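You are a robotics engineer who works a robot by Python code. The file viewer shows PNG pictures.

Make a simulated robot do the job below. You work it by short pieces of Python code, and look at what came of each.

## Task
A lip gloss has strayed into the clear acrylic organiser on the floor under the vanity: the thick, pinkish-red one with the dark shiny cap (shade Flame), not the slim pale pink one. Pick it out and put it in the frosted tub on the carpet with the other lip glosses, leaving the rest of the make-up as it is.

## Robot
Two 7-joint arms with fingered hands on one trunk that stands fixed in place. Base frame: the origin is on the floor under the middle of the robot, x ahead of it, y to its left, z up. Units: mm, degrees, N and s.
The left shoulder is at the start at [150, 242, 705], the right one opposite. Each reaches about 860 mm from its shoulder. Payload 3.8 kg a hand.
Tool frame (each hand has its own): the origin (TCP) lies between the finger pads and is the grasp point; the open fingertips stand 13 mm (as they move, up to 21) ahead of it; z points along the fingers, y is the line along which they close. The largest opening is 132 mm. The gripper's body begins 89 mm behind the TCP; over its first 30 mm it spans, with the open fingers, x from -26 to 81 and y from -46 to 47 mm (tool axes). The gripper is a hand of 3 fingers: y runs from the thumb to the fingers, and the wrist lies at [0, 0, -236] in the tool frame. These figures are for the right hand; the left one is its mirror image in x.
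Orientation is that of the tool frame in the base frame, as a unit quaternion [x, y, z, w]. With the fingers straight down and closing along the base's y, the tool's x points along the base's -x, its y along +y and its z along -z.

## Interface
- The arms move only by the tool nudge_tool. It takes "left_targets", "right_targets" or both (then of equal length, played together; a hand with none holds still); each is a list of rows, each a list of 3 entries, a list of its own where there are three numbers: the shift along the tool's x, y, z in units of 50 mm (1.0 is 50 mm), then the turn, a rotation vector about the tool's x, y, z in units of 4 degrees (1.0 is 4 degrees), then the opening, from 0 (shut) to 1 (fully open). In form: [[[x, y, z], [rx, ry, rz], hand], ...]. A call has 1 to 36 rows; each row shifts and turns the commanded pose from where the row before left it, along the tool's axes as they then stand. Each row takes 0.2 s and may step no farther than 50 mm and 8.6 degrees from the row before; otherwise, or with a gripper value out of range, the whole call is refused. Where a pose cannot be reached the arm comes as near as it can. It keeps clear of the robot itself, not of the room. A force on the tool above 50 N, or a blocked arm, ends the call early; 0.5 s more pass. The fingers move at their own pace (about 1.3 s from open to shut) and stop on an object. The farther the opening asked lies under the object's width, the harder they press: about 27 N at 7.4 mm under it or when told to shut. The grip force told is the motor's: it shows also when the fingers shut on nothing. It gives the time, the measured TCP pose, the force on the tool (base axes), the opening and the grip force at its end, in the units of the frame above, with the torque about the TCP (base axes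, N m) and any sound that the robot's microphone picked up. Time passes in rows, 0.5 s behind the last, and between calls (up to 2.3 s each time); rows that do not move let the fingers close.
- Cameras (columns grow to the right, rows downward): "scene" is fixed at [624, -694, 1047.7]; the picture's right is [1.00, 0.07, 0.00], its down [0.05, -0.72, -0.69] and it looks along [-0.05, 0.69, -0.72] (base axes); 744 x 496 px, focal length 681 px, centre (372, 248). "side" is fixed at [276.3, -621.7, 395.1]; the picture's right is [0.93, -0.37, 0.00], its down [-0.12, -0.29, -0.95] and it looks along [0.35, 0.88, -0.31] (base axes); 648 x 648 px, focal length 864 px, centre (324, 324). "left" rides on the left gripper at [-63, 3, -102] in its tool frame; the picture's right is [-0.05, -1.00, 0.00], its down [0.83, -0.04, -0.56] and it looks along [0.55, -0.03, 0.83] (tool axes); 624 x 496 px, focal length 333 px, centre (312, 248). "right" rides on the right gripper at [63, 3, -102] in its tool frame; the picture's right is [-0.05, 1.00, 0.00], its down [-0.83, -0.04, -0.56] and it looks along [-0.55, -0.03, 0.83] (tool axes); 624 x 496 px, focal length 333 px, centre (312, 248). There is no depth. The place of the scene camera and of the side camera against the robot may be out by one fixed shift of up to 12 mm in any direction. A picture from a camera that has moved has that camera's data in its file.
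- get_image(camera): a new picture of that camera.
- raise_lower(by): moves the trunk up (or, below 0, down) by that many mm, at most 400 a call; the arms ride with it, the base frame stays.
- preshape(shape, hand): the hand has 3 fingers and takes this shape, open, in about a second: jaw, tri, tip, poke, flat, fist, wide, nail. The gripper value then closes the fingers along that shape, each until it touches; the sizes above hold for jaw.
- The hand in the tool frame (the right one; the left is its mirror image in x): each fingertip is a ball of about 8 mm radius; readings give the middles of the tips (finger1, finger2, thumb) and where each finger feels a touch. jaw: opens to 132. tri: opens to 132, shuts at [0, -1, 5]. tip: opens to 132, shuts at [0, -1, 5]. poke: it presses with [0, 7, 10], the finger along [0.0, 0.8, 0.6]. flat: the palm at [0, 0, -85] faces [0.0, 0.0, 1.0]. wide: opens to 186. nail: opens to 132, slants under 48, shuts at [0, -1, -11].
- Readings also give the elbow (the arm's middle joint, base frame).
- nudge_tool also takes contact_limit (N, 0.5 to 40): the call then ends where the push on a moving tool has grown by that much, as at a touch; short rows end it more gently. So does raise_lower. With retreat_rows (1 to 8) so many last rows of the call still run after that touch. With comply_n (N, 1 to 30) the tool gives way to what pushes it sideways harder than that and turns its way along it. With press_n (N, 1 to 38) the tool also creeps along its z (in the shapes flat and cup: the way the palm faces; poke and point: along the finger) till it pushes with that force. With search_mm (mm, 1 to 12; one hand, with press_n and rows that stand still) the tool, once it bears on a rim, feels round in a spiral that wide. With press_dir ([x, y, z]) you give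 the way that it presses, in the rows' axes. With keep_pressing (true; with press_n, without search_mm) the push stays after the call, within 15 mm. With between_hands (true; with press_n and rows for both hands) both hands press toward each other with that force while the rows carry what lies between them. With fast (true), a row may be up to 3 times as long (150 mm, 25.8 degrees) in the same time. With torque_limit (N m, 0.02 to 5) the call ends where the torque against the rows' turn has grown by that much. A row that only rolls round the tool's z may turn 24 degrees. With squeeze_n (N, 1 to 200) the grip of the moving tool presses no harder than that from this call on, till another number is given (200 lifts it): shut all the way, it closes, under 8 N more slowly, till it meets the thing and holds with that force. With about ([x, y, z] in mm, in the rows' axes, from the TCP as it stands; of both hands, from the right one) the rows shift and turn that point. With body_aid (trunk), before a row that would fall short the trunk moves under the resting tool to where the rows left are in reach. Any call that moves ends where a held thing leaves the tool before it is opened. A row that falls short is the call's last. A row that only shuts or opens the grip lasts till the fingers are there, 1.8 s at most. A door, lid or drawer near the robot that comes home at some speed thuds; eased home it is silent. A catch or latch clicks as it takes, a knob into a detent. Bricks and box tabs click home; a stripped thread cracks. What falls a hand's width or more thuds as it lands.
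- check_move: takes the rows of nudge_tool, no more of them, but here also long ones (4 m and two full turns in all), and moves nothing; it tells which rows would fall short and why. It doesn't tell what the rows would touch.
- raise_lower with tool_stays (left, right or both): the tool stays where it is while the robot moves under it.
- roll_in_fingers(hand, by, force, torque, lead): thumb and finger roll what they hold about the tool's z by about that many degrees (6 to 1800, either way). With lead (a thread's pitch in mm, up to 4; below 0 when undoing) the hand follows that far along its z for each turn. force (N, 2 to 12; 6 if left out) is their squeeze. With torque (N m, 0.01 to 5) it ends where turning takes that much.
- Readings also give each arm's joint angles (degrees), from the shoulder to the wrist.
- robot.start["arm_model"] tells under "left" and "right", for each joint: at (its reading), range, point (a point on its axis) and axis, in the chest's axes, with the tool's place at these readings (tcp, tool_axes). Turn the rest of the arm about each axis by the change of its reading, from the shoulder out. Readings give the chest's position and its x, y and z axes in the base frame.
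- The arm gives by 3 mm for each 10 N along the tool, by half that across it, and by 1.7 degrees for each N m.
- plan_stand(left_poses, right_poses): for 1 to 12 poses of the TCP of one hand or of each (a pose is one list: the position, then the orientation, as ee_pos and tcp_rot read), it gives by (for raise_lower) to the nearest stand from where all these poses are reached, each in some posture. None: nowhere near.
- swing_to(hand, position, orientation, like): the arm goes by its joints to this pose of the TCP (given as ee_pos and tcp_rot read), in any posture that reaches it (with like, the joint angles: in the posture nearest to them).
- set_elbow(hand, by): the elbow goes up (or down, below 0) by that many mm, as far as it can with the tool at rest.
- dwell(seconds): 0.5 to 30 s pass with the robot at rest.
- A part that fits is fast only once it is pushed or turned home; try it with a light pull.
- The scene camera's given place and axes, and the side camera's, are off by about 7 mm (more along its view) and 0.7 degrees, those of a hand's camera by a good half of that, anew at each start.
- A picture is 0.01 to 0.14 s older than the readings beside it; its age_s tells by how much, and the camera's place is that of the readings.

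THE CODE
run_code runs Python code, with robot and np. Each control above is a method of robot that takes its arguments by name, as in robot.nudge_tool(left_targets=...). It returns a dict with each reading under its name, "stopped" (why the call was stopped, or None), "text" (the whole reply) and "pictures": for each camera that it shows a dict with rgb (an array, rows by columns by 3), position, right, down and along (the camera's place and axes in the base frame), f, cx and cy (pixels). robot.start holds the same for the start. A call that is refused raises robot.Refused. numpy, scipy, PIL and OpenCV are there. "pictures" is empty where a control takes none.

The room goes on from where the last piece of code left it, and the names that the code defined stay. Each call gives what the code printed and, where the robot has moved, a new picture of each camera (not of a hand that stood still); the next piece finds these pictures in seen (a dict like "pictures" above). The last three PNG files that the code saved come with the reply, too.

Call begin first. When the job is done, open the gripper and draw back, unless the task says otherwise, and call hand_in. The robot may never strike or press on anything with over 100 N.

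Request:
begin()

```text
The code runs in /workdir/runs/start0.
clock: 0.0
left_ee_pos: [373.1, 312.1, 346.0]
left_tcp_rot: [-0.001, 1.0, 0.0, 0.0]
left_contact_force: [-0.2, -0.3, 0.6]
left_moment: [-0.03, -0.03, -0.02]
left_gripper_width: 132.0
left_grasp_force: 0.1
left_shape: jaw
left_fingertips: [[-12.0, 73.6, 5.3], [11.9, 73.9, 5.5], [0.0, -74.6, 3.6]]
left_joint angles: [30.7, 47.7, 9.9, 141.1, 49.4, -115.2, 128.7]
left_elbow: [142.8, 467.9, 473.3]
right_ee_pos: [544.7, -40.1, 324.7]
right_tcp_rot: [0.0, 1.0, 0.0, 0.0]
right_contact_force: [-0.1, 0.5, -0.9]
right_moment: [0.04, 0.01, 0.03]
right_gripper_width: 131.9
right_grasp_force: 0.0
right_shape: jaw
right_fingertips: [[11.5, 73.6, 4.2], [-11.8, 75.0, 4.6], [0.6, -75.0, 3.4]]
right_joint angles: [99.3, 41.6, -60.5, 99.6, 61.1, -94.1, -15.0]
right_elbow: [441.0, -320.2, 554.8]
trunk travel left (down, up): [-25.0, 457.0]
chest position: [128.3, 0.7, 726.0]
chest axes: [[0.6742, 0.0003, -0.7386], [-0.0004, 1.0, 0.0], [0.7386, 0.0003, 0.6742]]
at 0 s; pictures: scene, right, left, side
```

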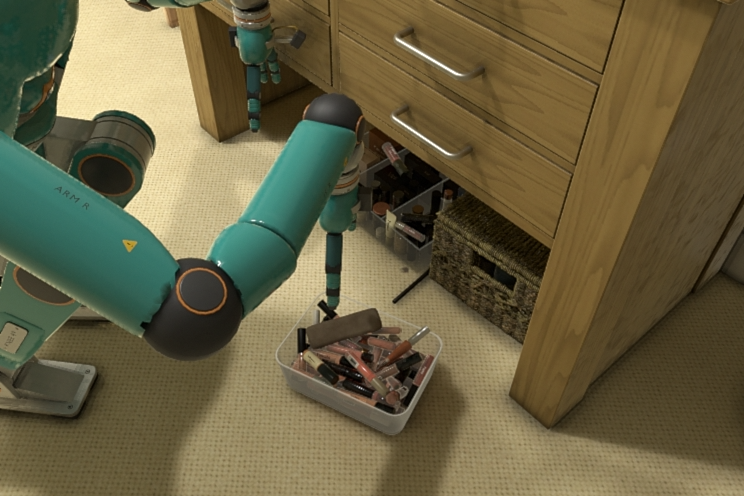

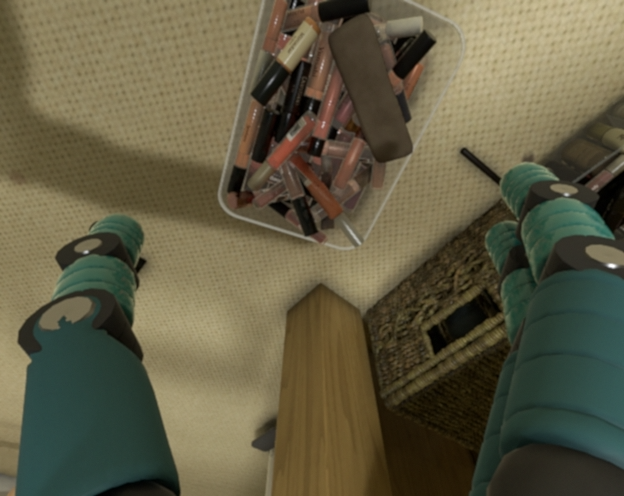

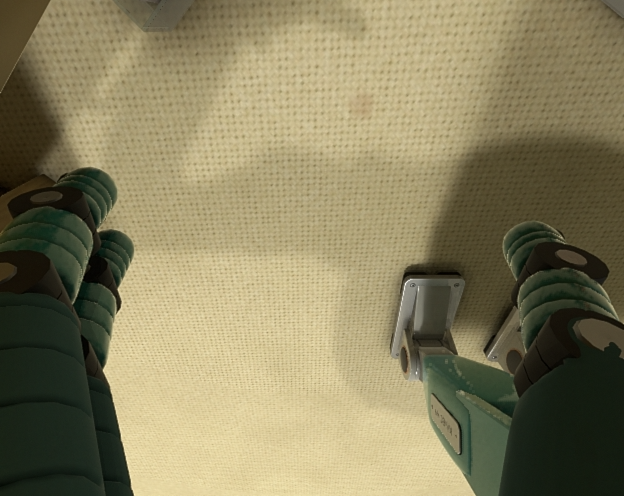

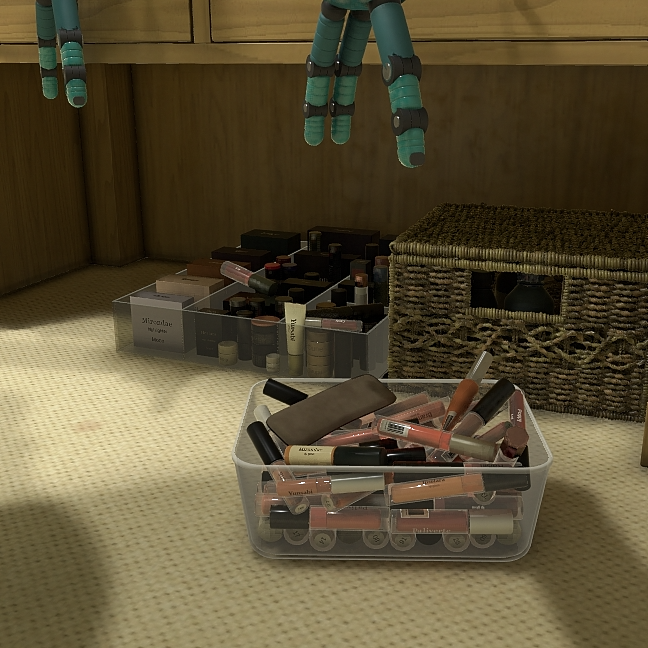

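```python
import numpy as np, cv2, json
from PIL import Image
from scipy.spatial.transform import Rotation as R
S=robot.start
print(S.keys())
P0=S['pictures']
for k,v in P0.items():
    print(k,{a:b for a,b in v.items() if a!='rgb'})
    Image.fromarray(v['rgb']).save(f'start_{k}.png')
def crop(pic,box,s,name,gamma=1.0):
    im=pic['rgb'][box[1]:box[3],box[0]:box[2]]
    im=cv2.resize(im,None,fx=s,fy=s,interpolation=cv2.INTER_CUBIC)
    im=(255*(im/255.)**gamma).astype(np.uint8)
    Image.fromarray(im).save(name)
crop(P0['side'],(100,210,420,390),4,'a.png',0.7)
crop(P0['scene'],(340,110,480,290),6,'b.png',0.7)
print(S['arm_model'])
```

```text
dict_keys(['stopped', 'text', 'clock', 'left_ee_pos', 'left_tcp_rot', 'left_contact_force', 'left_moment', 'left_gripper_width', 'left_grasp_force', 'left_shape', 'left_fingertips', 'left_joint angles', 'left_elbow', 'right_ee_pos', 'right_tcp_rot', 'right_contact_force', 'right_moment', 'right_gripper_width', 'right_grasp_force', 'right_shape', 'right_fingertips', 'right_joint angles', 'right_elbow', 'trunk travel left (down, up)', 'chest position', 'chest axes', 'pictures', 'arm_model'])
scene {'position': array([ 624. , -694. , 1047.7]), 'right': array([0.9974, 0.0726, 0.    ]), 'down': array([ 0.0525, -0.721 , -0.691 ]), 'along': array([-0.0502,  0.6892, -0.7229]), 'f': 681.4, 'cx': 372.0, 'cy': 248.0, 'age_s': 0.118}
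right {'position': array([479.5, -38.2, 427.1]), 'right': array([ 5.010e-02,  9.988e-01, -3.000e-04]), 'down': array([ 0.8295, -0.0415,  0.5569]), 'along': array([ 0.5562, -0.0282, -0.8306]), 'f': 333.3, 'cx': 312.0, 'cy': 248.0, 'age_s': 0.112}
left {'position': array([434.4, 316.4, 448.4]), 'right': array([ 0.0521, -0.9987,  0.0013]), 'down': array([-0.8305, -0.0426,  0.5554]), 'along': array([-0.5546, -0.0299, -0.8316]), 'f': 333.3, 'cx': 312.0, 'cy': 248.0, 'age_s': 0.109}
side {'position': array([ 276.3, -621.7,  395.1]), 'right': array([ 0.9278, -0.373 ,  0.    ]), 'down': array([-0.1156, -0.2877, -0.9507]), 'along': array([ 0.3546,  0.8821, -0.3101]), 'f': 864.2, 'cx': 324.0, 'cy': 324.0, 'age_s': 0.106}
{'left': {'at': [30.68, 47.71, 9.94, 141.05, 49.45, -115.16, 128.72], 'range': [[-66.0, 170.0], [-23.0, 147.0], [-147.0, 147.0], [2.0, 144.0], [-164.0, 164.0], [-115.0, 115.0], [-172.0, 172.0]], 'point': [[20.0, 173.9, 0.0], [30.4, 242.1, 2.7], [72.9, 310.2, -51.2], [195.9, 468.2, -159.5], [238.0, 426.8, -79.1], [270.9, 312.3, 84.5], [311.5, 312.3, 47.4]], 'axis': [[0.0, -0.9553, -0.2955], [0.86, -0.1508, 0.4874], [-0.4395, -0.7041, 0.5577], [0.4036, -0.7095, -0.5776], [-0.1626, 0.5657, -0.8084], [-0.4217, -0.7806, -0.4614], [-0.7383, 0.0001, 0.6745]], 'slides': [False, False, False, False, False, False, False], 'tcp': [445.3, 312.3, -74.9], 'tool_axes': [[-0.6745, -0.0006, -0.7383], [-0.0003, 1.0, -0.0005], [0.7383, -0.0001, -0.6745]]}, 'right': {'at': [99.33, 41.58, -60.52, 99.56, 61.13, -94.05, -14.99], 'range': [[-66.0, 170.0], [-23.0, 147.0], [-147.0, 147.0], [2.0, 144.0], [-164.0, 164.0], [-115.0, 115.0], [-172.0, 172.0]], 'point': [[20.0, -173.9, 0.0], [40.1, -235.9, 22.6], [127.1, -269.8, 48.1], [338.0, -321.9, 115.9], [377.2, -235.8, 147.6], [401.9, -40.8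, 195.7], [442.5, -40.8, 158.6]], 'axis': [[0.0, -0.9553, 0.2955], [0.1621, -0.2916, -0.9427], [0.8987, -0.3508, 0.2631], [-0.3416, -0.184, 0.9217], [0.1219, 0.9637, 0.2376], [0.6511, -0.2583, 0.7136], [0.7386, -0.0006, -0.6741]], 'slides': [False, False, False, False, False, False, False], 'tcp': [576.4, -40.9, 36.3], 'tool_axes': [[-0.6741, -0.0004, -0.7386], [0.0002, 1.0, -0.0007], [0.7386, -0.0006, -0.6741]]}}
at 0 s; pictures: start_side.png, a.png, b.png
```

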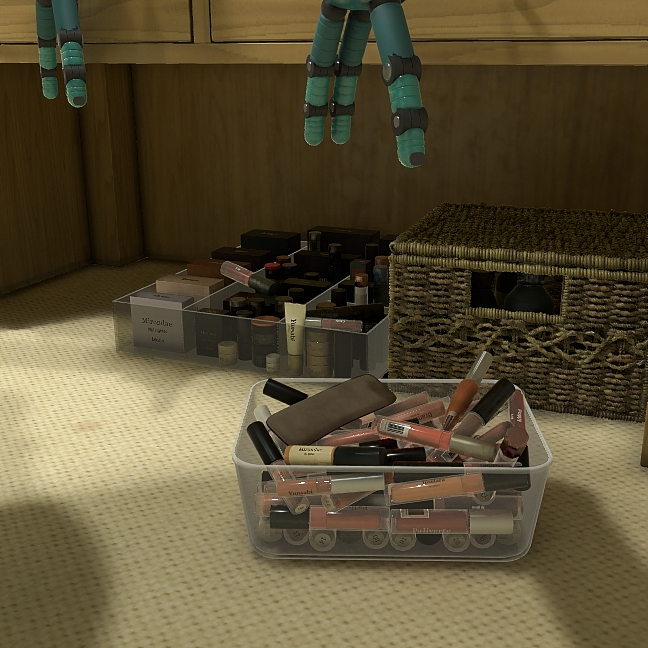

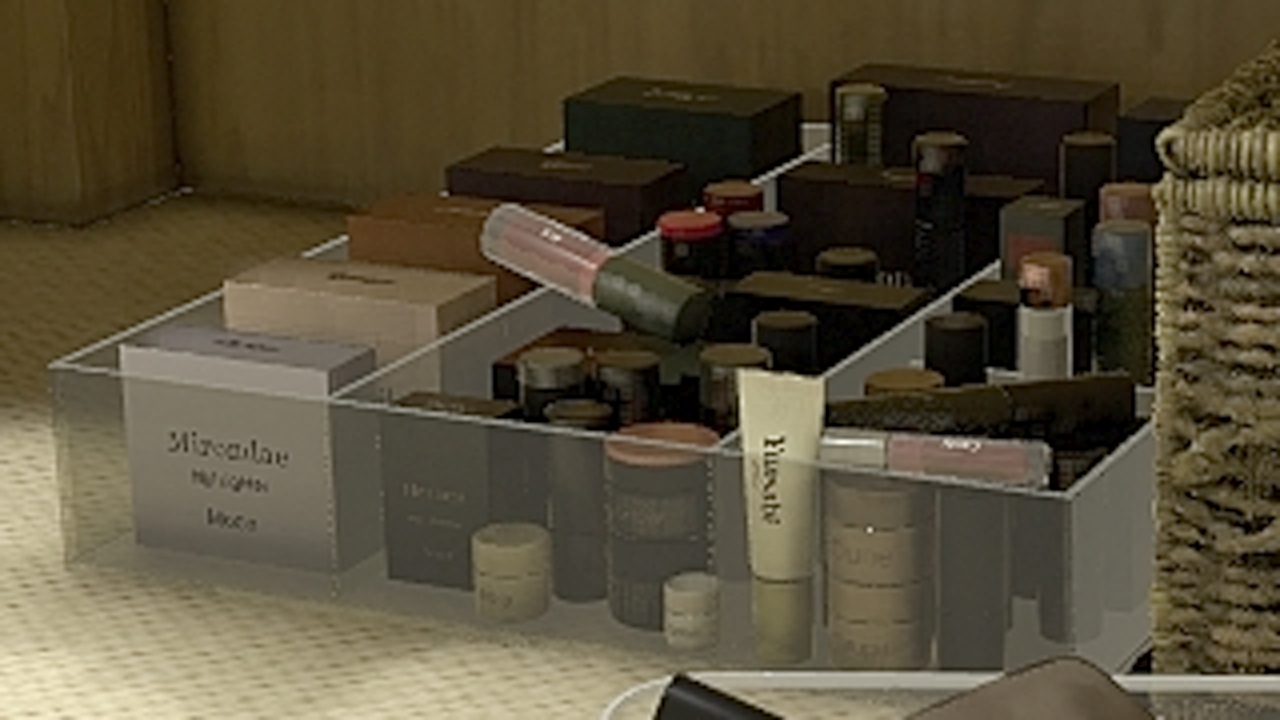

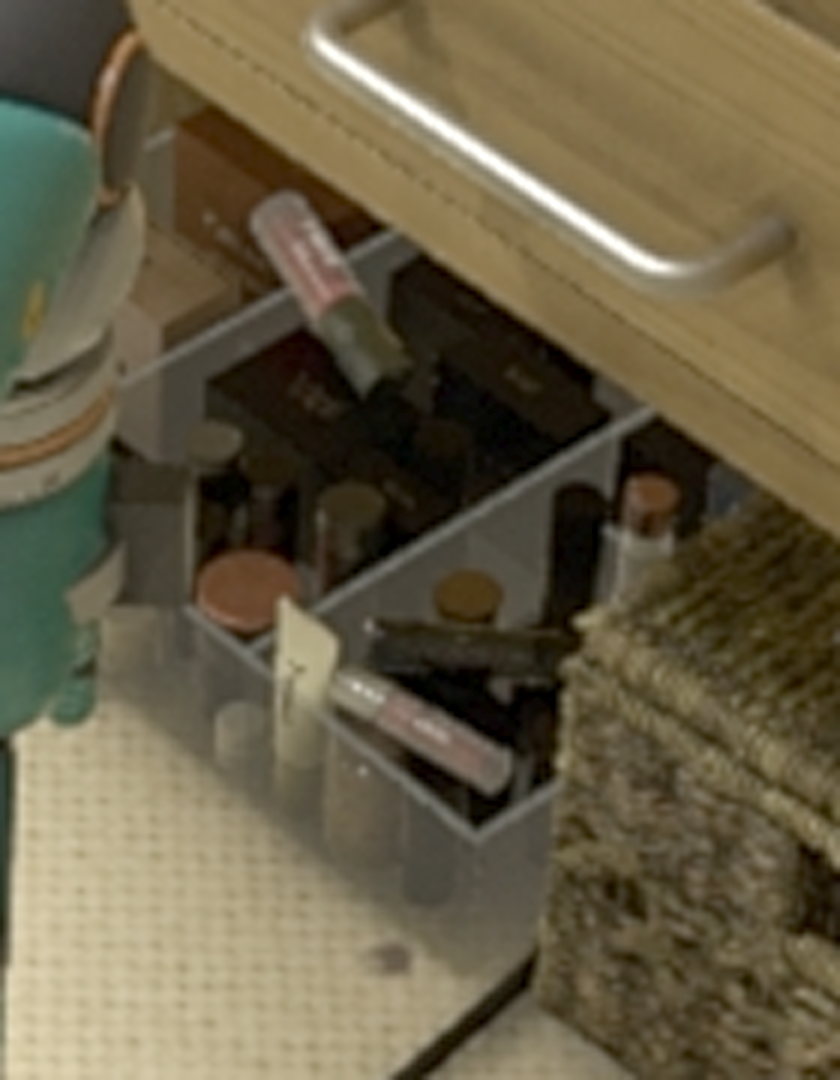

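```python
def ray(p,u,v):
    d=p['along']+p['right']*(u-p['cx'])/p['f']+p['down']*(v-p['cy'])/p['f']
    return np.array(p['position'],float),d/np.linalg.norm(d)
def tri(*obs):
    A=np.zeros((3,3));b=np.zeros(3);rs=[]
    for p,u,v in obs:
        o,d=ray(p,u,v);M=np.eye(3)-np.outer(d,d);A+=M;b+=M@o;rs.append((o,M))
    x=np.linalg.solve(A,b)
    return x.round(1),[round(float(np.linalg.norm(M@(x-o))),1) for o,M in rs]
def onz(p,u,v,z):
    o,d=ray(p,u,v);return (o+d*(z-o[2])/d[2]).round(1)
def proj(p,x):
    d=np.array(x,float)-p['position'];z=d@p['along']
    return np.array([p['cx']+p['f']*(d@p['right'])/z,p['cy']+p['f']*(d@p['down'])/z])
sc,sd,rt,lf=P0['scene'],P0['side'],P0['right'],P0['left']
print('pink end',tri((sd,223.75,267),(sc,385.8,145.3)))
print('cap end',tri((sd,275,288.75),(sc,404.2,172)))
print('junction',tri((sd,100+603/4,210+277/4),(sc,340+335/6,110+305/6)))
print('org corner FR top',tri((sd,100+1070/4,210+497/4),(sc,340+477/6,110+835/6)))
print('slim end',tri((sd,100+1045/4,210+465/4),(sc,340+500/6,110+775/6)))
print('tube top',tri((sd,100+740/4,210+370/4),(sc,340+283/6,110+597/6)))
print('basket corner top',tri((sd,391,245),(sc,437,214)))
print('org FL top', onz(sd,113,301,68), 'floor',onz(sd,116,351,0))
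print('leg R floor',onz(sc,510,395,0),onz(sc,549,428,0),onz(rt,322,284,0),onz(rt,288,311,0),onz(rt,362,315,0))
print('leg L floor',onz(sc,219,141,0),onz(sc,201,126,0),onz(sc,250,128,0))
print('tub',[onz(sc,*q,95) for q in [(277,355),(400,420),(442,342),(322,298)]])
print('tub rt',[onz(rt,*q,95) for q in [(220,205),(358,248),(465,35)]])
print('tub side',[onz(sd,*q,95) for q in [(236,462),(551,465),(520,380),(255,381)]])
print('thumb',proj(sd,[544.7,-115,321]),proj(sc,[544.7,-115,321]))
crop(sc,(160,0,620,300),3,'a.png',0.8)
crop(sd,(0,0,648,200),2,'b.png',0.7)
```

```text
pink end (array([574.4, 517.1, 102.6]), [10.0, 10.0])
cap end (array([620.9, 441.9,  87.8]), [13.1, 13.1])
junction (array([599.5, 474.3,  93.6]), [10.7, 10.7])
org corner FR top (array([656.4, 214.9,  88.6]), [9.4, 9.4])
slim end (array([662.7, 244.2,  87.9]), [8.6, 8.6])
tube top (array([589. , 301. , 109.3]), [9.5, 9.5])
basket corner top (array([682.6, 211.8, 188.4]), [8.1, 8.1])
org FL top [426.9 504.8  68. ] floor [424.8 497.9   0. ]
leg R floor [820.  -35.1   0. ] [881.8 -95.1   0. ] [838.3 -39.7   0. ] [ 897.2 -101.8    0. ] [913.6  29.1   0. ]
leg L floor [142.4 646.5   0. ] [ 82.1 705.    0. ] [209.2 705.7   0. ]
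tub [array([416.6, -45.6,  95. ]), array([ 628.3, -152.3,   95. ]), array([693.3,   1.3,  95. ]), array([476.8,  83. ,  95. ])]
tub rt [array([ 639.7, -148.1,   95. ]), array([704.6,   5.6,  95. ]), array([493.2,  89.6,  95. ])]
tub side [array([433.3, -53.8,  95. ]), array([ 650.1, -146.2,   95. ]), array([726.4,   7.1,  95. ]), array([496. ,  97.1,  95. ])]
thumb [415.78936664 161.35225225] [344.79974133 307.10579755]
at 0 s; pictures: a.png, b.png
```

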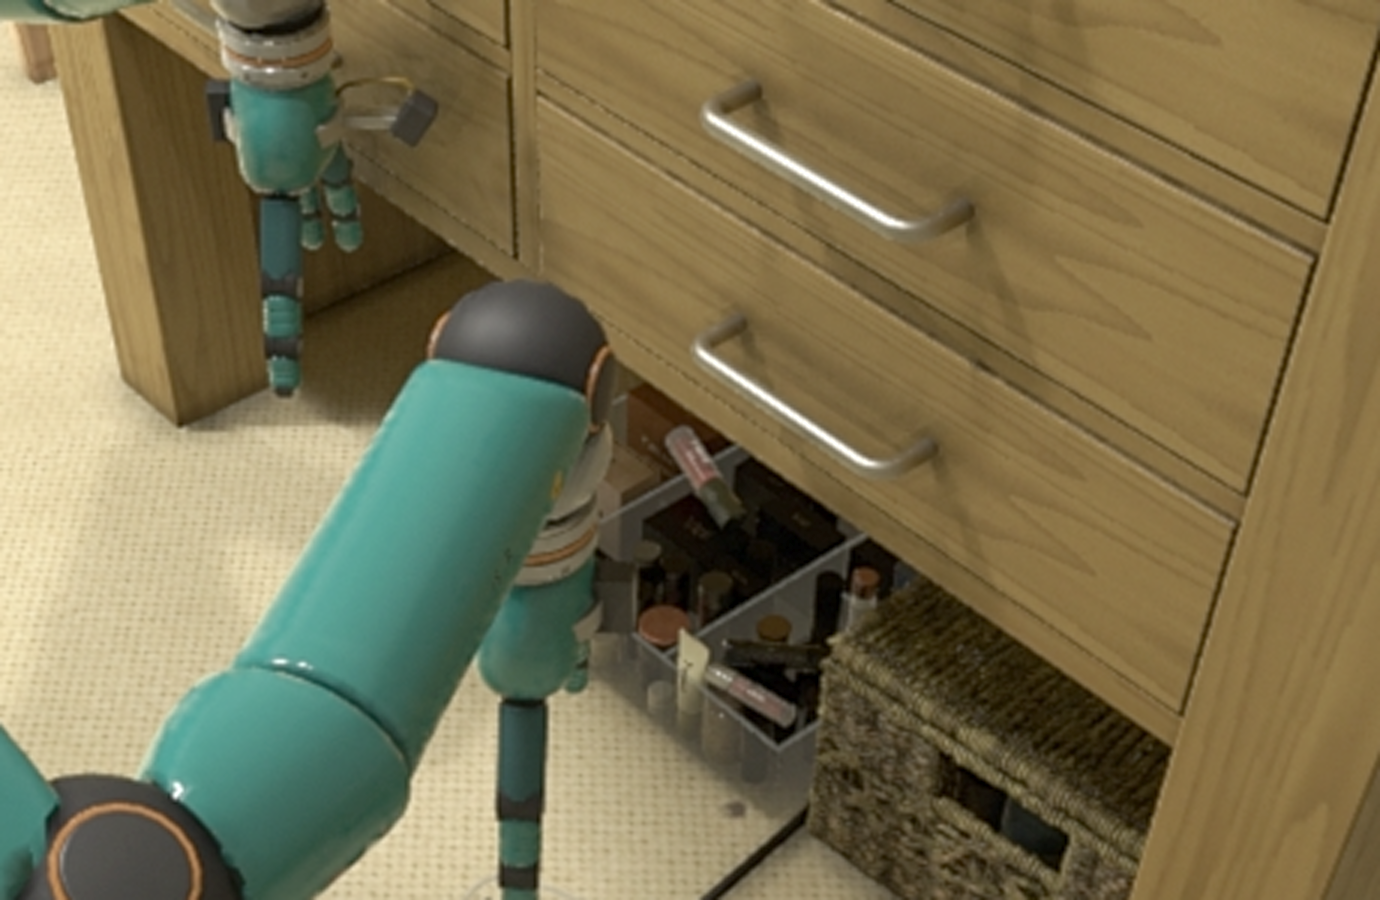

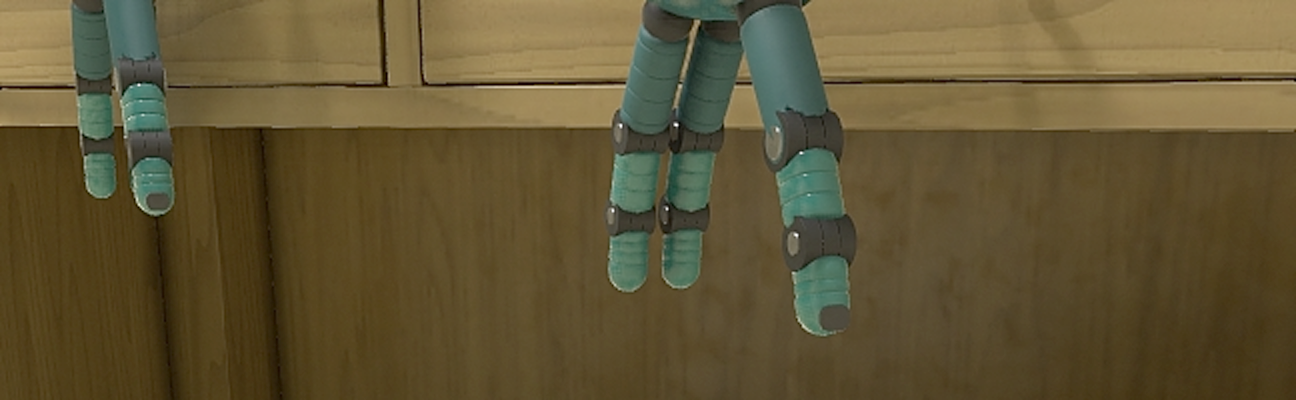

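```python
last=S
def upd(r):
    global last
    last=r
    return r
def pose(h,r=None):
    r=r or last
    return np.array(r[h+'_ee_pos'],float),R.from_quat(r[h+'_tcp_rot'])
def rows_to(p0,R0,p1,R1,op,step=30,ang=6,op0=None):
    p1=np.array(p1,float)
    rv=(R0.inv()*R1).as_rotvec()
    n=int(max(1,np.ceil(np.linalg.norm(p1-p0)/step),np.ceil(np.degrees(np.linalg.norm(rv))/ang)))
    rows=[];Rc=R0
    for i in range(n):
        d=Rc.inv().apply((p1-p0)/n)
        rows.append([list(d/50),list(np.degrees(rv/n)/4),float(op)])
        Rc=Rc*R.from_rotvec(rv/n)
    return rows
def path(h,wps,op,step=30,ang=6):
    p,Rr=pose(h);rows=[]
    for p1,R1 in wps:
        R1=Rr if R1 is None else R1
        rows+=rows_to(p,Rr,p1,R1,op,step,ang);p=np.array(p1,float);Rr=R1
    return rows
def show(r,h):
    print('stopped',r['stopped'],'clock',r['clock'])
    for k in r:
        if k.startswith(h+'_') or k.startswith('chest pos') or 'sound' in k: print(' ',k,r[k])
def go(h,wps,op,step=30,ang=6,**kw):
    rows=path(h,wps,op,step,ang)
    r=upd(robot.nudge_tool(**{h+'_targets':rows},**kw));show(r,h);return r
def chk(h,wps,op=1,step=30,ang=6):
    r=robot.check_move(**{h+'_targets':path(h,wps,op,step,ang)});print(r['text']);return r
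AM=S['arm_model']
def fk(h,q,r=None):
    r=r or last
    m=AM[h];Rc=np.array(r['chest axes']).T;pc=np.array(r['chest position'])
    Rt=np.eye(3);t=np.zeros(3);pts=[]
    for i in range(7):
        p=np.array(m['point'][i]);a=np.array(m['axis'][i]);a=a/np.linalg.norm(a)
        pts.append(Rt@p+t)
        Ri=R.from_rotvec(a*np.radians(q[i]-m['at'][i])).as_matrix()
        t=Rt@(p-Ri@p)+t;Rt=Rt@Ri
    tcp=Rt@np.array(m['tcp'])+t;ax=Rt@np.array(m['tool_axes']).T
    return np.array([Rc@p+pc for p in pts]),Rc@tcp+pc,Rc@ax
print(fk('left',S['left_joint angles']))
N=np.array([1,1,0])/2**.5; T=np.array([1,-1,0])/2**.5; Z=np.array([0,0,1.])
def Rzy(z,y):
    z=np.array(z,float);z/=np.linalg.norm(z);y=np.array(y,float);y=y-z*(y@z);y/=np.linalg.norm(y)
    return R.from_matrix(np.c_[np.cross(y,z),y,z])
def Rtilt(az,th):
    n=np.array([np.cos(np.radians(az)),np.sin(np.radians(az)),0]);th=np.radians(th)
    return Rzy(n*np.sin(th)-Z*np.cos(th),n*np.cos(th)+Z*np.sin(th))
from scipy.optimize import least_squares
def iks(h,p,Rr,n=40,seed=0):
    rg=np.array(AM[h]['range']);rng=np.random.default_rng(seed);out=[]
    def f(q):
        _,t,a=fk(h,q);return np.r_[t-p,200*(R.from_matrix(a)*Rr.inv()).as_rotvec()]
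    for i in range(n):
        s=least_squares(f,rng.uniform(rg[:,0],rg[:,1]),bounds=(rg[:,0],rg[:,1]),max_nfev=60)
        if s.cost<1: out.append((fk(h,s.x)[0][3].round(),s.x.round()))
    return sorted(out,key=lambda e:e[0][2])
for e in iks('left',np.array([590,480,100.]),Rtilt(35,40),20): print(e)
print(robot.plan_stand(left_poses=[[590,480,100]+list(Rtilt(35,40).as_quat())])['text'])
```

```text
(array([[141.71444   , 174.606     , 711.228     ],
       [150.69975832, 242.80885977, 705.36470833],
       [139.53738451, 310.8893564 , 637.61504695],
       [142.46002989, 468.83971026, 473.70015325],
       [230.18802035, 427.39002581, 496.8678244 ],
       [373.085981  , 312.83017856, 582.98138157],
       [373.07756157, 312.86408677, 527.98140409]]), array([373.02436108, 312.97587181, 346.70206263]), array([[-1.00005663e+00,  1.11560754e-04, -3.98412494e-05],
       [ 5.91991393e-05,  1.00000013e+00,  5.16512680e-04],
       [ 3.98225443e-05,  4.81438853e-04, -1.00005625e+00]]))
(array([232., 442., 461.]), array([ 49.,  49., -27.,  69.,  -3., -41.,  86.]))
(array([344., 457., 547.]), array([ 80.,  64., -94.,  70.,   3., -41., 136.]))
by: 0.0
at 0 s; pictures: scene, side
```

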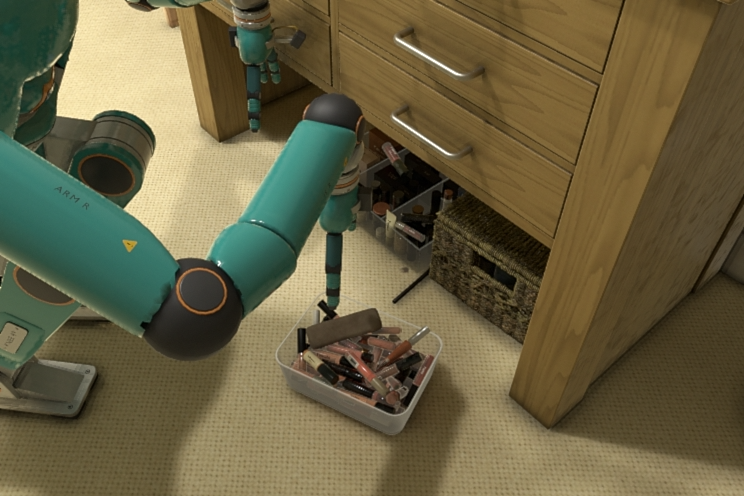

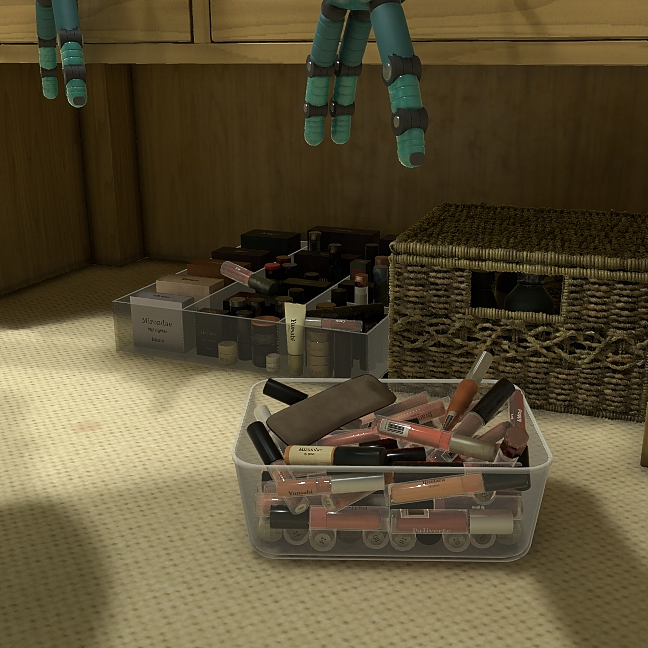

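```python
LOG=[('start',S,P0)]
r=go('right',[((460,-70,300),None)],1)
LOG.append(('r1',r,r['pictures']))
print(r['text'])
```

```text
stopped None clock 1.3
  right_ee_pos [459.3, -70.2, 300.2]
  right_tcp_rot [0.0, 1.0, 0.0, 0.001]
  right_contact_force [1.3, -0.4, 0.4]
  right_moment [-0.02, -0.01, 0.0]
  right_gripper_width 131.9
  right_grasp_force 0.1
  right_shape jaw
  right_fingertips [[11.5, 73.6, 4.2], [-11.8, 75.0, 4.6], [0.6, -75.0, 3.4]]
  right_joint angles [90.2, 47.1, -62.8, 116.7, 55.4, -94.4, -5.4]
  right_elbow [406.8, -364.0, 529.3]
  chest position [128.3, 0.6, 726.0]
clock: 1.3
left_ee_pos: [373.1, 312.1, 346.0]
left_tcp_rot: [-0.001, 1.0, 0.0, 0.0]
left_contact_force: [0.4, 0.2, -0.3]
left_moment: [0.0, 0.02, -0.03]
left_gripper_width: 132.0
left_grasp_force: 0.0
left_shape: jaw
left_fingertips: [[-12.0, 73.6, 5.3], [11.9, 73.9, 5.5], [0.0, -74.6, 3.6]]
left_joint angles: [30.6, 47.7, 10.0, 141.1, 49.5, -115.1, 128.7]
left_elbow: [142.8, 467.9, 473.3]
right_ee_pos: [459.3, -70.2, 300.2]
right_tcp_rot: [0.0, 1.0, 0.0, 0.001]
right_contact_force: [1.3, -0.4, 0.4]
right_moment: [-0.02, -0.01, 0.0]
right_gripper_width: 131.9
right_grasp_force: 0.1
right_shape: jaw
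right_fingertips: [[11.5, 73.6, 4.2], [-11.8, 75.0, 4.6], [0.6, -75.0, 3.4]]
right_joint angles: [90.2, 47.1, -62.8, 116.7, 55.4, -94.4, -5.4]
right_elbow: [406.8, -364.0, 529.3]
right joints allow a turn about the tool's z of: [200.0, -180.0]
trunk travel left (down, up): [-25.0, 457.0]
chest position: [128.3, 0.6, 726.0]
chest axes: [[0.6742, 0.0, -0.7386], [0.0, 1.0, 0.0], [0.7386, 0.0, 0.6742]]
at 1 s; pictures: scene, right, side
```

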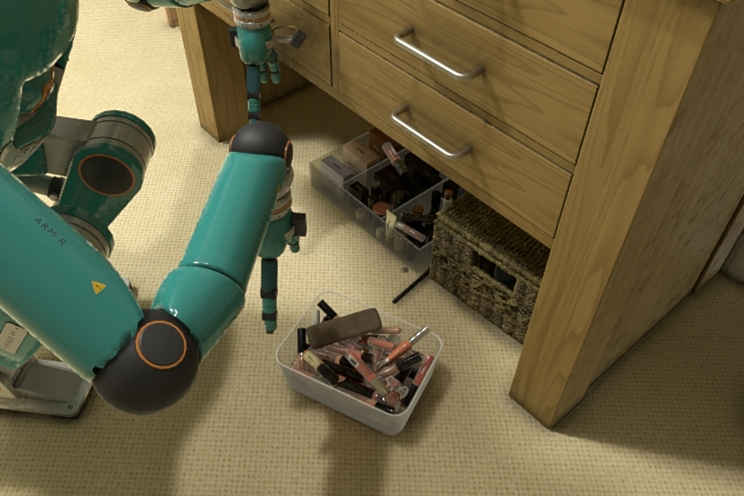

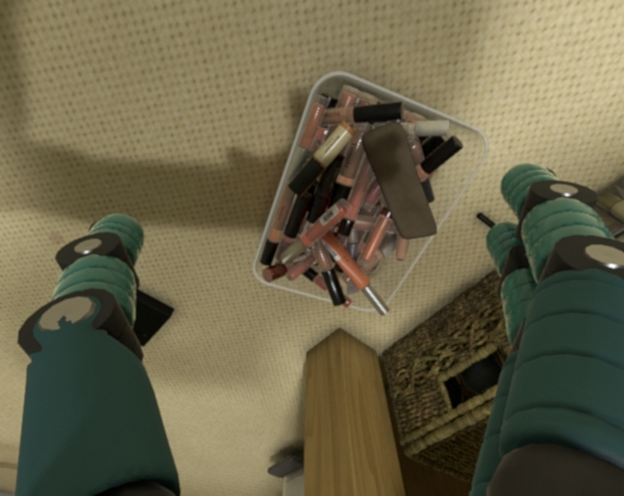

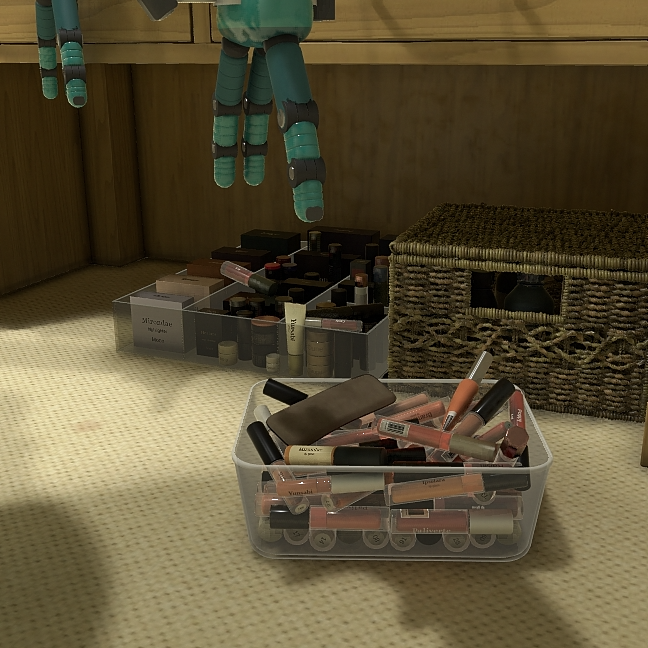

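```python
r=go('right',[((440,-230,380),None)],1)
LOG.append(('r2',r,r['pictures']))
r=go('right',[((420,-400,450),None)],1)
LOG.append(('r3',r,r['pictures']))
crop(LOG[2][2]['scene'],(150,250,400,496),3,'a.png')
crop(LOG[2][2]['side'],(200,0,648,200),3,'b.png')
```

```text
stopped None clock 3.0
  right_ee_pos [440.4, -229.0, 379.1]
  right_tcp_rot [-0.001, 1.0, 0.001, 0.001]
  right_contact_force [0.0, 0.3, -0.3]
  right_moment [-0.02, -0.01, 0.04]
  right_gripper_width 131.9
  right_grasp_force 0.1
  right_shape jaw
  right_fingertips [[11.5, 73.6, 4.2], [-11.8, 75.0, 4.6], [0.6, -75.0, 3.4]]
  right_joint angles [82.3, 82.2, -49.1, 136.1, 71.9, -85.9, -15.5]
  right_elbow [333.5, -509.8, 648.8]
  chest position [127.9, 1.3, 724.7]
stopped None clock 4.7
  right_ee_pos [420.8, -400.9, 451.2]
  right_tcp_rot [-0.001, 1.0, 0.001, 0.0]
  right_contact_force [-1.9, 0.6, -0.3]
  right_moment [0.01, -0.03, -0.01]
  right_gripper_width 131.9
  right_grasp_force 0.1
  right_shape jaw
  right_fingertips [[11.5, 73.6, 4.2], [-11.8, 75.0, 4.6], [0.6, -75.0, 3.4]]
  right_joint angles [75.2, 128.1, -52.2, 132.8, 100.2, -54.5, -54.1]
  right_elbow [205.2, -522.2, 858.5]
  chest position [127.8, 1.3, 724.8]
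Traceback (most recent call last):
  File "code5", line 6, in <module>
    crop(LOG[2][2]['scene'],(150,250,400,496),3,'a.png')
         ~~~~~~~~~^^^^^^^^^
KeyError: 'scene'
at 5 s; pictures: scene, right, side
```

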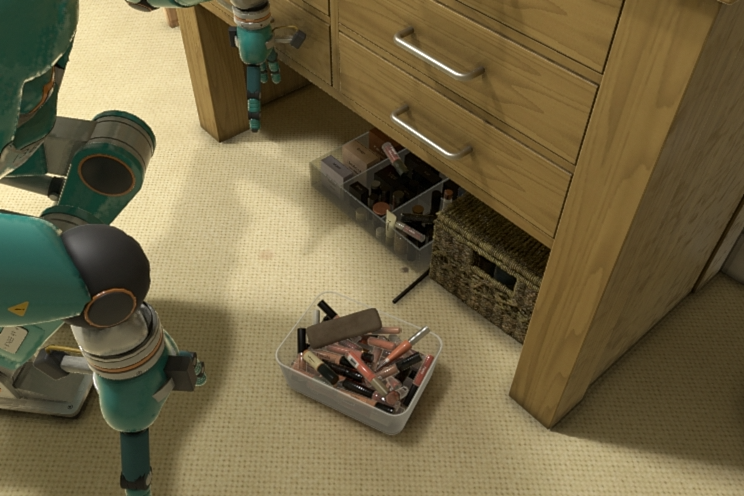

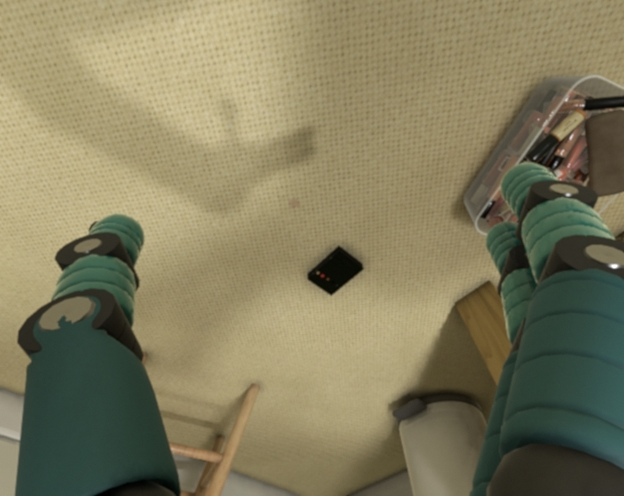

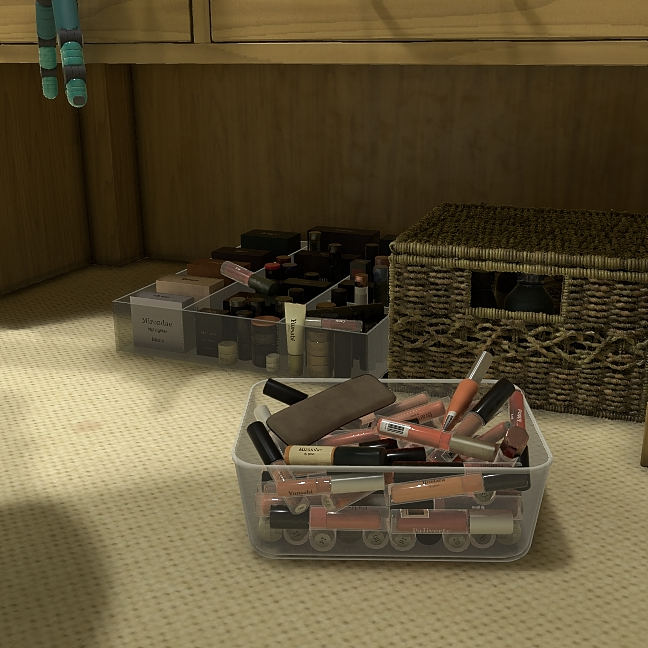

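```python
LOG[1]=('r1',LOG[1][1],None)
def onn(p,u,v,c,n=N):
    o,d=ray(p,u,v);return (o+d*(c-o@n)/(d@n)).round(1)
def nt(x): x=np.array(x);return np.array([x@N,x@T,x[2]]).round(1)
for c in (557,570):
    print('plane',c)
    print(' rail side',[nt(onn(sd,u,v,c)) for u,v in [(0,63),(324,64),(648,66)]])
    print(' rail scene',[nt(onn(sc,u,v,c)) for u,v in [(549,248),(440,173),(363,120),(262,48)]])
    print(' drawer corner',nt(onn(sd,211,42,c)),nt(onn(sc,339,90,c)))
    print(' handle', nt(onn(sc,392,118,c-35)),nt(onn(sc,455,157,c-35)),nt(onn(sc,407,108,c)))
print(tri((sd,211,42),(sc,339.3,92)))
chk('left',[((350,270,260),None),((400,290,200),Rtilt(40,30))])
```

```text
plane 557
 rail side [array([ 557. , -108.3,  372.5]), array([557. , 293.2, 375. ]), array([557. , 588.2, 376.1])]
 rail scene [array([557. , 601.8, 371.5]), array([557. , 390. , 370.6]), array([557. , 207.1, 369.8]), array([557. , -89.4, 374.3])]
 drawer corner [557.  168.9 395.2] [557.  144.6 397.4]
 handle [522.1 316.1 449. ] [522.  446.  454.1] [557.  311.2 448.3]
plane 570
 rail side [array([ 570. , -120.3,  372.1]), array([570. , 287.7, 374.7]), array([570. , 587.5, 375.8])]
 rail scene [array([570. , 594.7, 357. ]), array([570. , 378.4, 356.1]), array([570. , 191.6, 355.3]), array([ 570. , -111.4,  359.9])]
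 drawer corner [570.  161.3 395.2] [570.  127.8 383.5]
 handle [535.  302.1 435.4] [535.  435.  440.6] [570.  297.9 435.5]
(array([505.6, 274.4, 399.5]), [8.5, 8.5])
every row is in reach
left fingertips at the last pose, as now bent (base frame): [[458.0, 324.0, 233.0], [443.0, 342.0, 233.0], [351.0, 250.0, 159.0]]
at 5 s; pictures: scene, side
```

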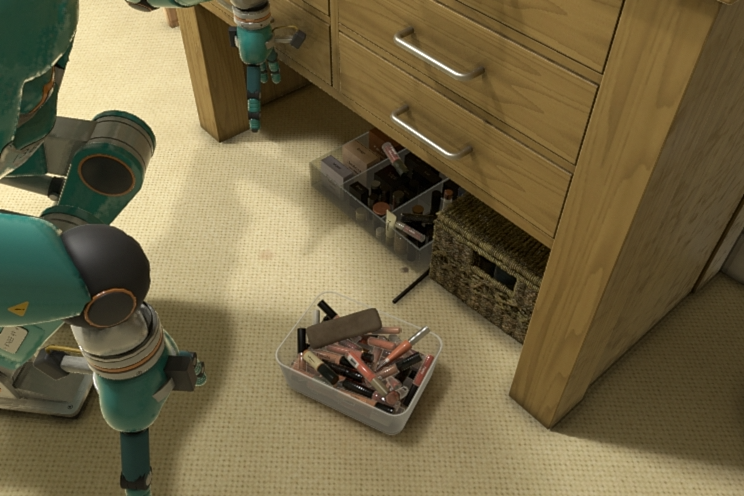

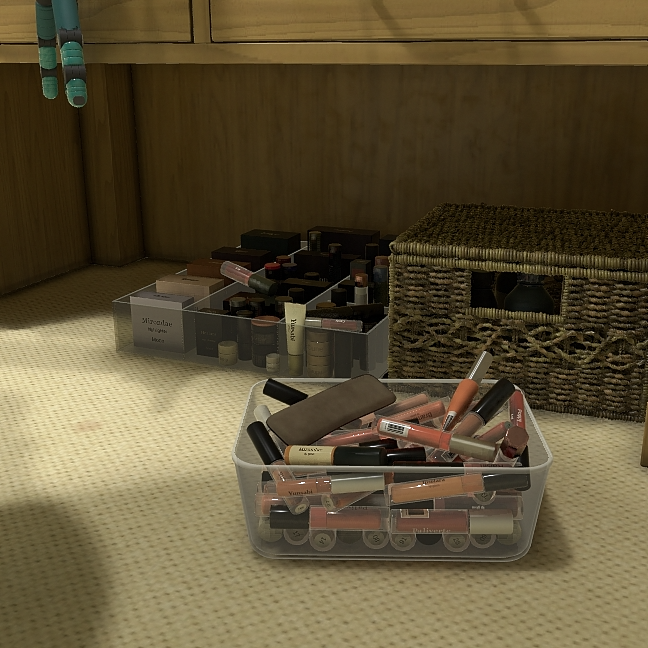

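```python
def arm(h='left'):
    pts,t,a=fk(h,last[h+'_joint angles'])
    print(' n,t,z elbow',nt(pts[3]),'wrist',nt(pts[5]),'tcp',nt(last[h+'_ee_pos']))
def snap(tag,cams=('left','scene','side')):
    pics={c:robot.get_image(camera=c)['pictures'][c] for c in cams}
    LOG.append((tag,last,pics));return pics
r=go('left',[((350,270,260),None)],1,step=20);arm()
```

```text
stopped None clock 6.2
  left_ee_pos [349.4, 268.7, 261.1]
  left_tcp_rot [0.0, 1.0, 0.001, 0.0]
  left_contact_force [1.3, 0.2, -0.3]
  left_moment [-0.02, 0.03, -0.03]
  left_gripper_width 132.0
  left_grasp_force 0.2
  left_shape jaw
  left_fingertips [[-12.0, 73.6, 5.3], [11.9, 73.9, 5.5], [0.0, -74.6, 3.6]]
  left_joint angles [28.3, 50.6, -11.7, 135.7, 36.3, -98.0, 136.7]
  left_elbow [131.2, 471.6, 482.8]
  chest position [127.7, 1.3, 725.1]
 n,t,z elbow [ 429.1 -242.8  479.2] wrist [438.   55.6 496.8] tcp [437.1  57.1 261.1]
at 6 s; pictures: scene, left, side
```

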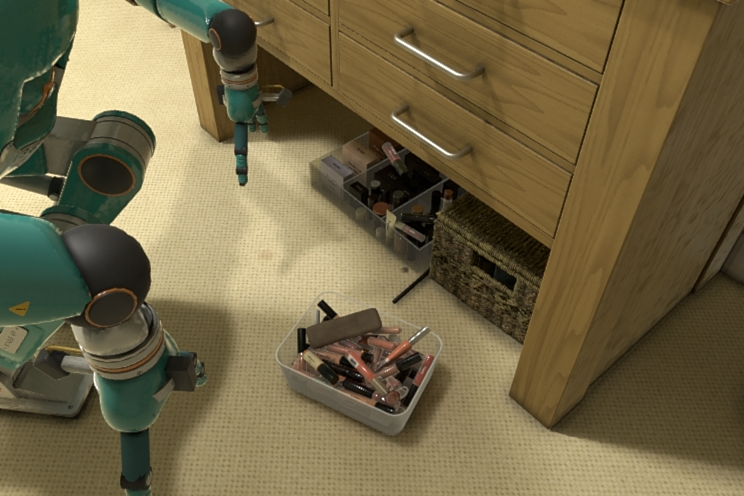

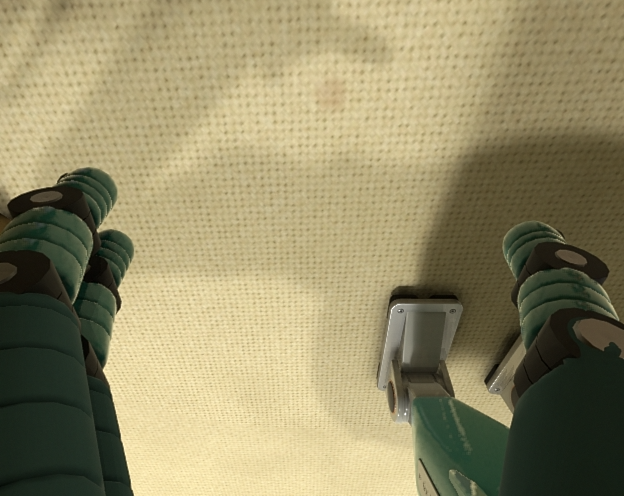

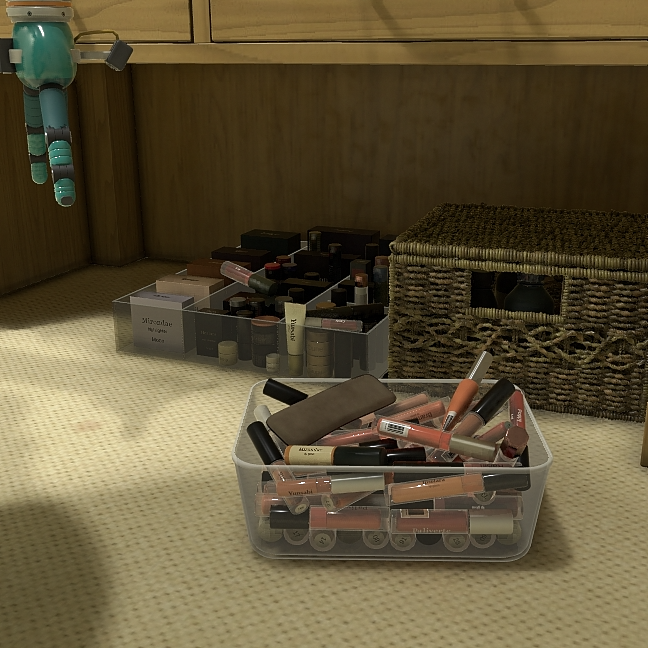

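```python
LOG.append(('l1',last,dict(seen)))
r=go('left',[((390,285,215),Rtilt(55,25))],1,step=15,ang=4);arm()
r=go('left',[((420,310,200),Rtilt(40,45))],1,step=15,ang=4);arm()
```

```text
stopped None clock 8.8
  left_ee_pos [389.9, 287.1, 213.2]
  left_tcp_rot [0.294, 0.931, 0.206, 0.064]
  left_contact_force [0.8, 0.2, 0.3]
  left_moment [0.01, -0.02, 0.01]
  left_gripper_width 132.0
  left_grasp_force 0.1
  left_shape jaw
  left_fingertips [[-12.0, 73.6, 5.3], [11.9, 73.9, 5.5], [0.0, -74.6, 3.6]]
  left_joint angles [41.6, 53.5, -40.7, 126.8, 6.7, -98.6, 118.2]
  left_elbow [194.3, 462.8, 469.3]
  chest position [127.7, 1.3, 725.0]
 n,t,z elbow [ 465.3 -193.4  472. ] wrist [381.7  90.3 427.8] tcp [478.7  72.7 213.2]
stopped None clock 10.6
  left_ee_pos [419.6, 309.2, 200.3]
  left_tcp_rot [0.39, 0.838, 0.346, 0.164]
  left_contact_force [0.1, 0.4, 1.0]
  left_moment [-0.02, 0.01, 0.0]
  left_gripper_width 132.0
  left_grasp_force 0.1
  left_shape jaw
  left_fingertips [[-12.0, 73.6, 5.3], [11.9, 73.9, 5.5], [0.0, -74.6, 3.6]]
  left_joint angles [42.9, 54.5, -54.8, 119.3, -20.0, -93.4, 116.5]
  left_elbow [192.6, 464.0, 473.3]
  chest position [127.5, 0.2, 725.6]
 n,t,z elbow [ 465.7 -192.1  473.2] wrist [348.5  62.1 367.7] tcp [515.3  78.1 200.3]
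at 11 s; pictures: scene, left, side
```

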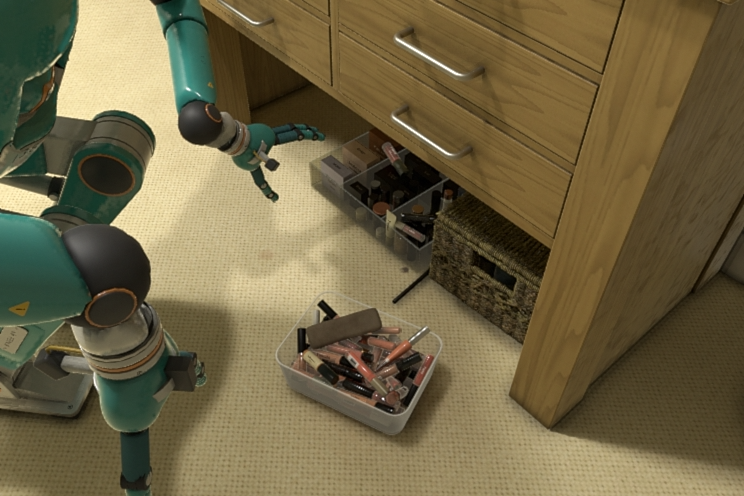

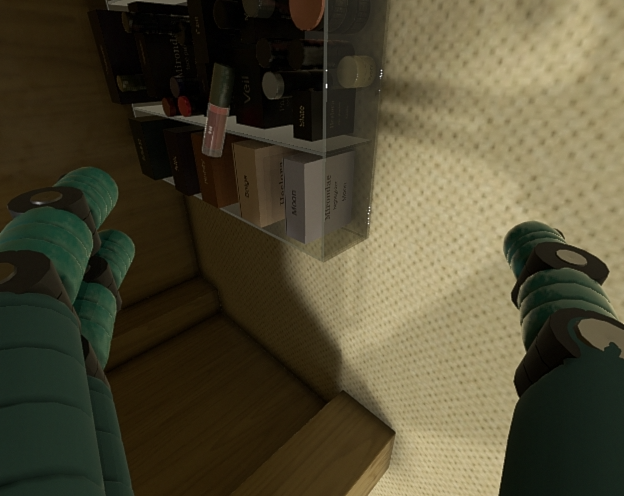

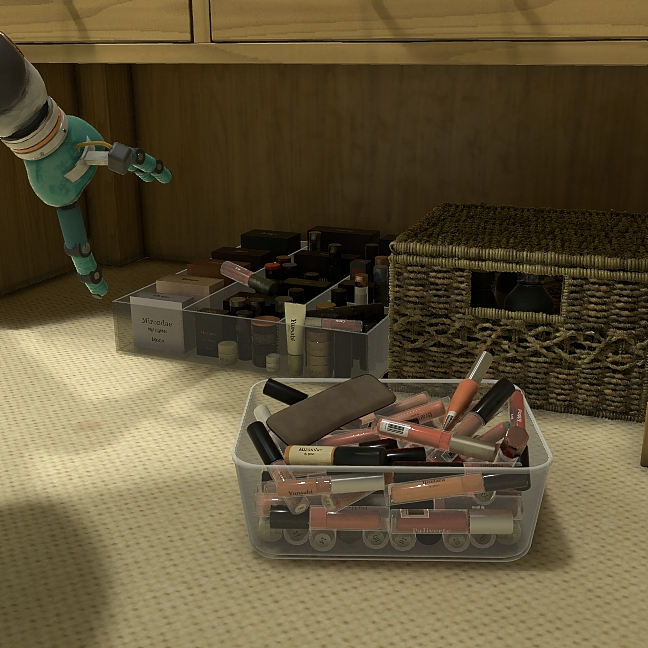

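```python
LOG.append(('l2',last,dict(seen)))
print('left handle',nt(onn(sc,256,24,522)),nt(onn(sc,222,2,522)))
def family(p,Rr,q0=None,h='left',j3s=range(-90,61,15)):
    rg=np.array(AM[h]['range']);q=np.array(q0 if q0 is not None else last[h+'_joint angles'],float)
    for j3 in j3s:
        def f(q):
            _,t,a=fk(h,q);return np.r_[t-p,200*(R.from_matrix(a)*Rr.inv()).as_rotvec(),q[2]-j3]
        s=least_squares(f,np.clip(q,rg[:,0]+.1,rg[:,1]-.1),bounds=(rg[:,0],rg[:,1]),max_nfev=100)
        pts=fk(h,s.x)[0]
        print(j3,round(s.cost,1),s.x.round(),'elbow',pts[3].round(),nt(pts[3]),'wrist',nt(pts[5]))
family(*pose('left'))
print()
family(np.array([585,490,100.]),Rtilt(35,40))
crop(seen['left'],(100,0,400,270),4,'a.png',0.6)
```

```text
left handle [522.  -40.3 455.5] [ 522.  -151.3  454.3]
-90 0.0 [ 71.  62. -90. 120.  -6. -99. 141.] elbow [310. 460. 519.] [ 544.  -106.2  518.8] wrist [349.   62.6 367.3]
-75 0.0 [ 59.  61. -75. 120. -12. -98. 131.] elbow [264. 469. 500.] [ 518.3 -144.9  500.3] wrist [349.   62.6 367.3]
-60 0.0 [ 47.  57. -60. 119. -18. -95. 120.] elbow [213. 468. 480.] [ 481.9 -180.3  480.4] wrist [349.   62.6 367.3]
-45 0.0 [ 36.  49. -45. 119. -24. -90. 108.] elbow [155. 453. 459.] [ 429.3 -210.7  458.5] wrist [349.   62.6 367.3]
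-30 0.0 [ 26.  37. -30. 118. -32. -82.  94.] elbow [ 88. 411. 436.] [ 352.9 -228.5  435.8] wrist [349.   62.6 367.3]
-15 0.0 [ 19.  19. -15. 118. -39. -70.  76.] elbow [ 26. 330. 419.] [ 251.4 -215.3  419.2] wrist [349.   62.6 367.3]
0 0.0 [ 16.  -4.  -0. 118. -42. -54.  55.] elbow [ -3. 217. 421.] [ 151.3 -155.4  420.5] wrist [349.   62.6 367.3]
15 0.0 [ 19. -23.  15. 118. -38. -41.  33.] elbow [ 14. 117. 439.] [ 92.4 -73.2 439.4] wrist [349.   62.6 367.3]
30 102.6 [ 19. -23.  16. 118. -35. -41.  31.] elbow [ 16. 117. 438.] [ 94.4 -71.6 438. ] wrist [353.7  59.6 367.4]
45 409.2 [ 20. -23.  18. 118. -33. -41.  28.] elbow [ 19. 118. 437.] [ 96.5 -69.9 436.6] wrist [358.7  56.3 367.6]
60 918.3 [ 21. -23.  19. 118. -30. -41.  26.] elbow [ 22. 118. 435.] [ 98.7 -68.  435.1] wrist [364.   52.8 368. ]

-90 0.0 [ 77.  65. -90.  70.   2. -40. 134.] elbow [334. 463. 545.] [563.5 -91.7 544.9] wrist [610.5  40.9 281. ]
-75 0.0 [ 69.  64. -75.  69.   2. -40. 124.] elbow [309. 469. 530.] [ 550.2 -113.3  530.1] wrist [610.6  40.9 281. ]
-60 0.0 [ 62.  62. -60.  69.   1. -40. 113.] elbow [284. 470. 513.] [ 532.9 -131.7  512.6] wrist [610.6  40.9 281. ]
-45 0.0 [ 55.  58. -45.  69.  -0. -40. 102.] elbow [258. 464. 492.] [ 510.8 -145.8  492.3] wrist [610.6  40.9 281. ]
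-30 0.0 [ 49.  52. -30.  69.  -2. -40.  89.] elbow [233. 450. 469.] [ 483.2 -153.7  469.1] wrist [610.6  40.9 281. ]
-15 0.0 [ 46.  44. -15.  68.  -4. -40.  75.] elbow [211. 426. 444.] [ 450.6 -152.1  444.2] wrist [610.6  40.9 281. ]
0 0.0 [ 45.  34.  -0.  68.  -5. -39.  59.] elbow [196. 391. 420.] [ 415.5 -138.1  420.1] wrist [610.6  40.9 281. ]
15 0.0 [ 46.  25.  15.  68.  -7. -38.  42.] elbow [192. 349. 401.] [ 382.4 -110.9  400.8] wrist [610.6  40.9 281. ]
30 0.0 [ 49.  16.  30.  69.  -8. -36.  25.] elbow [200. 304. 389.] [356.3 -73.4 389.4] wrist [610.6  40.9 281. ]
45 0.0 [ 55.   8.  45.  69.  -7. -35.   8.] elbow [219. 262. 387.] [340.1 -30.9 386.7] wrist [610.6  40.9 281. ]
60 0.0 [ 62.   3.  60.  69.  -6. -34.  -9.] elbow [245. 228. 392.] [334.4  11.6 392. ] wrist [610.6  40.8 281. ]
at 11 s; pictures: a.png
```

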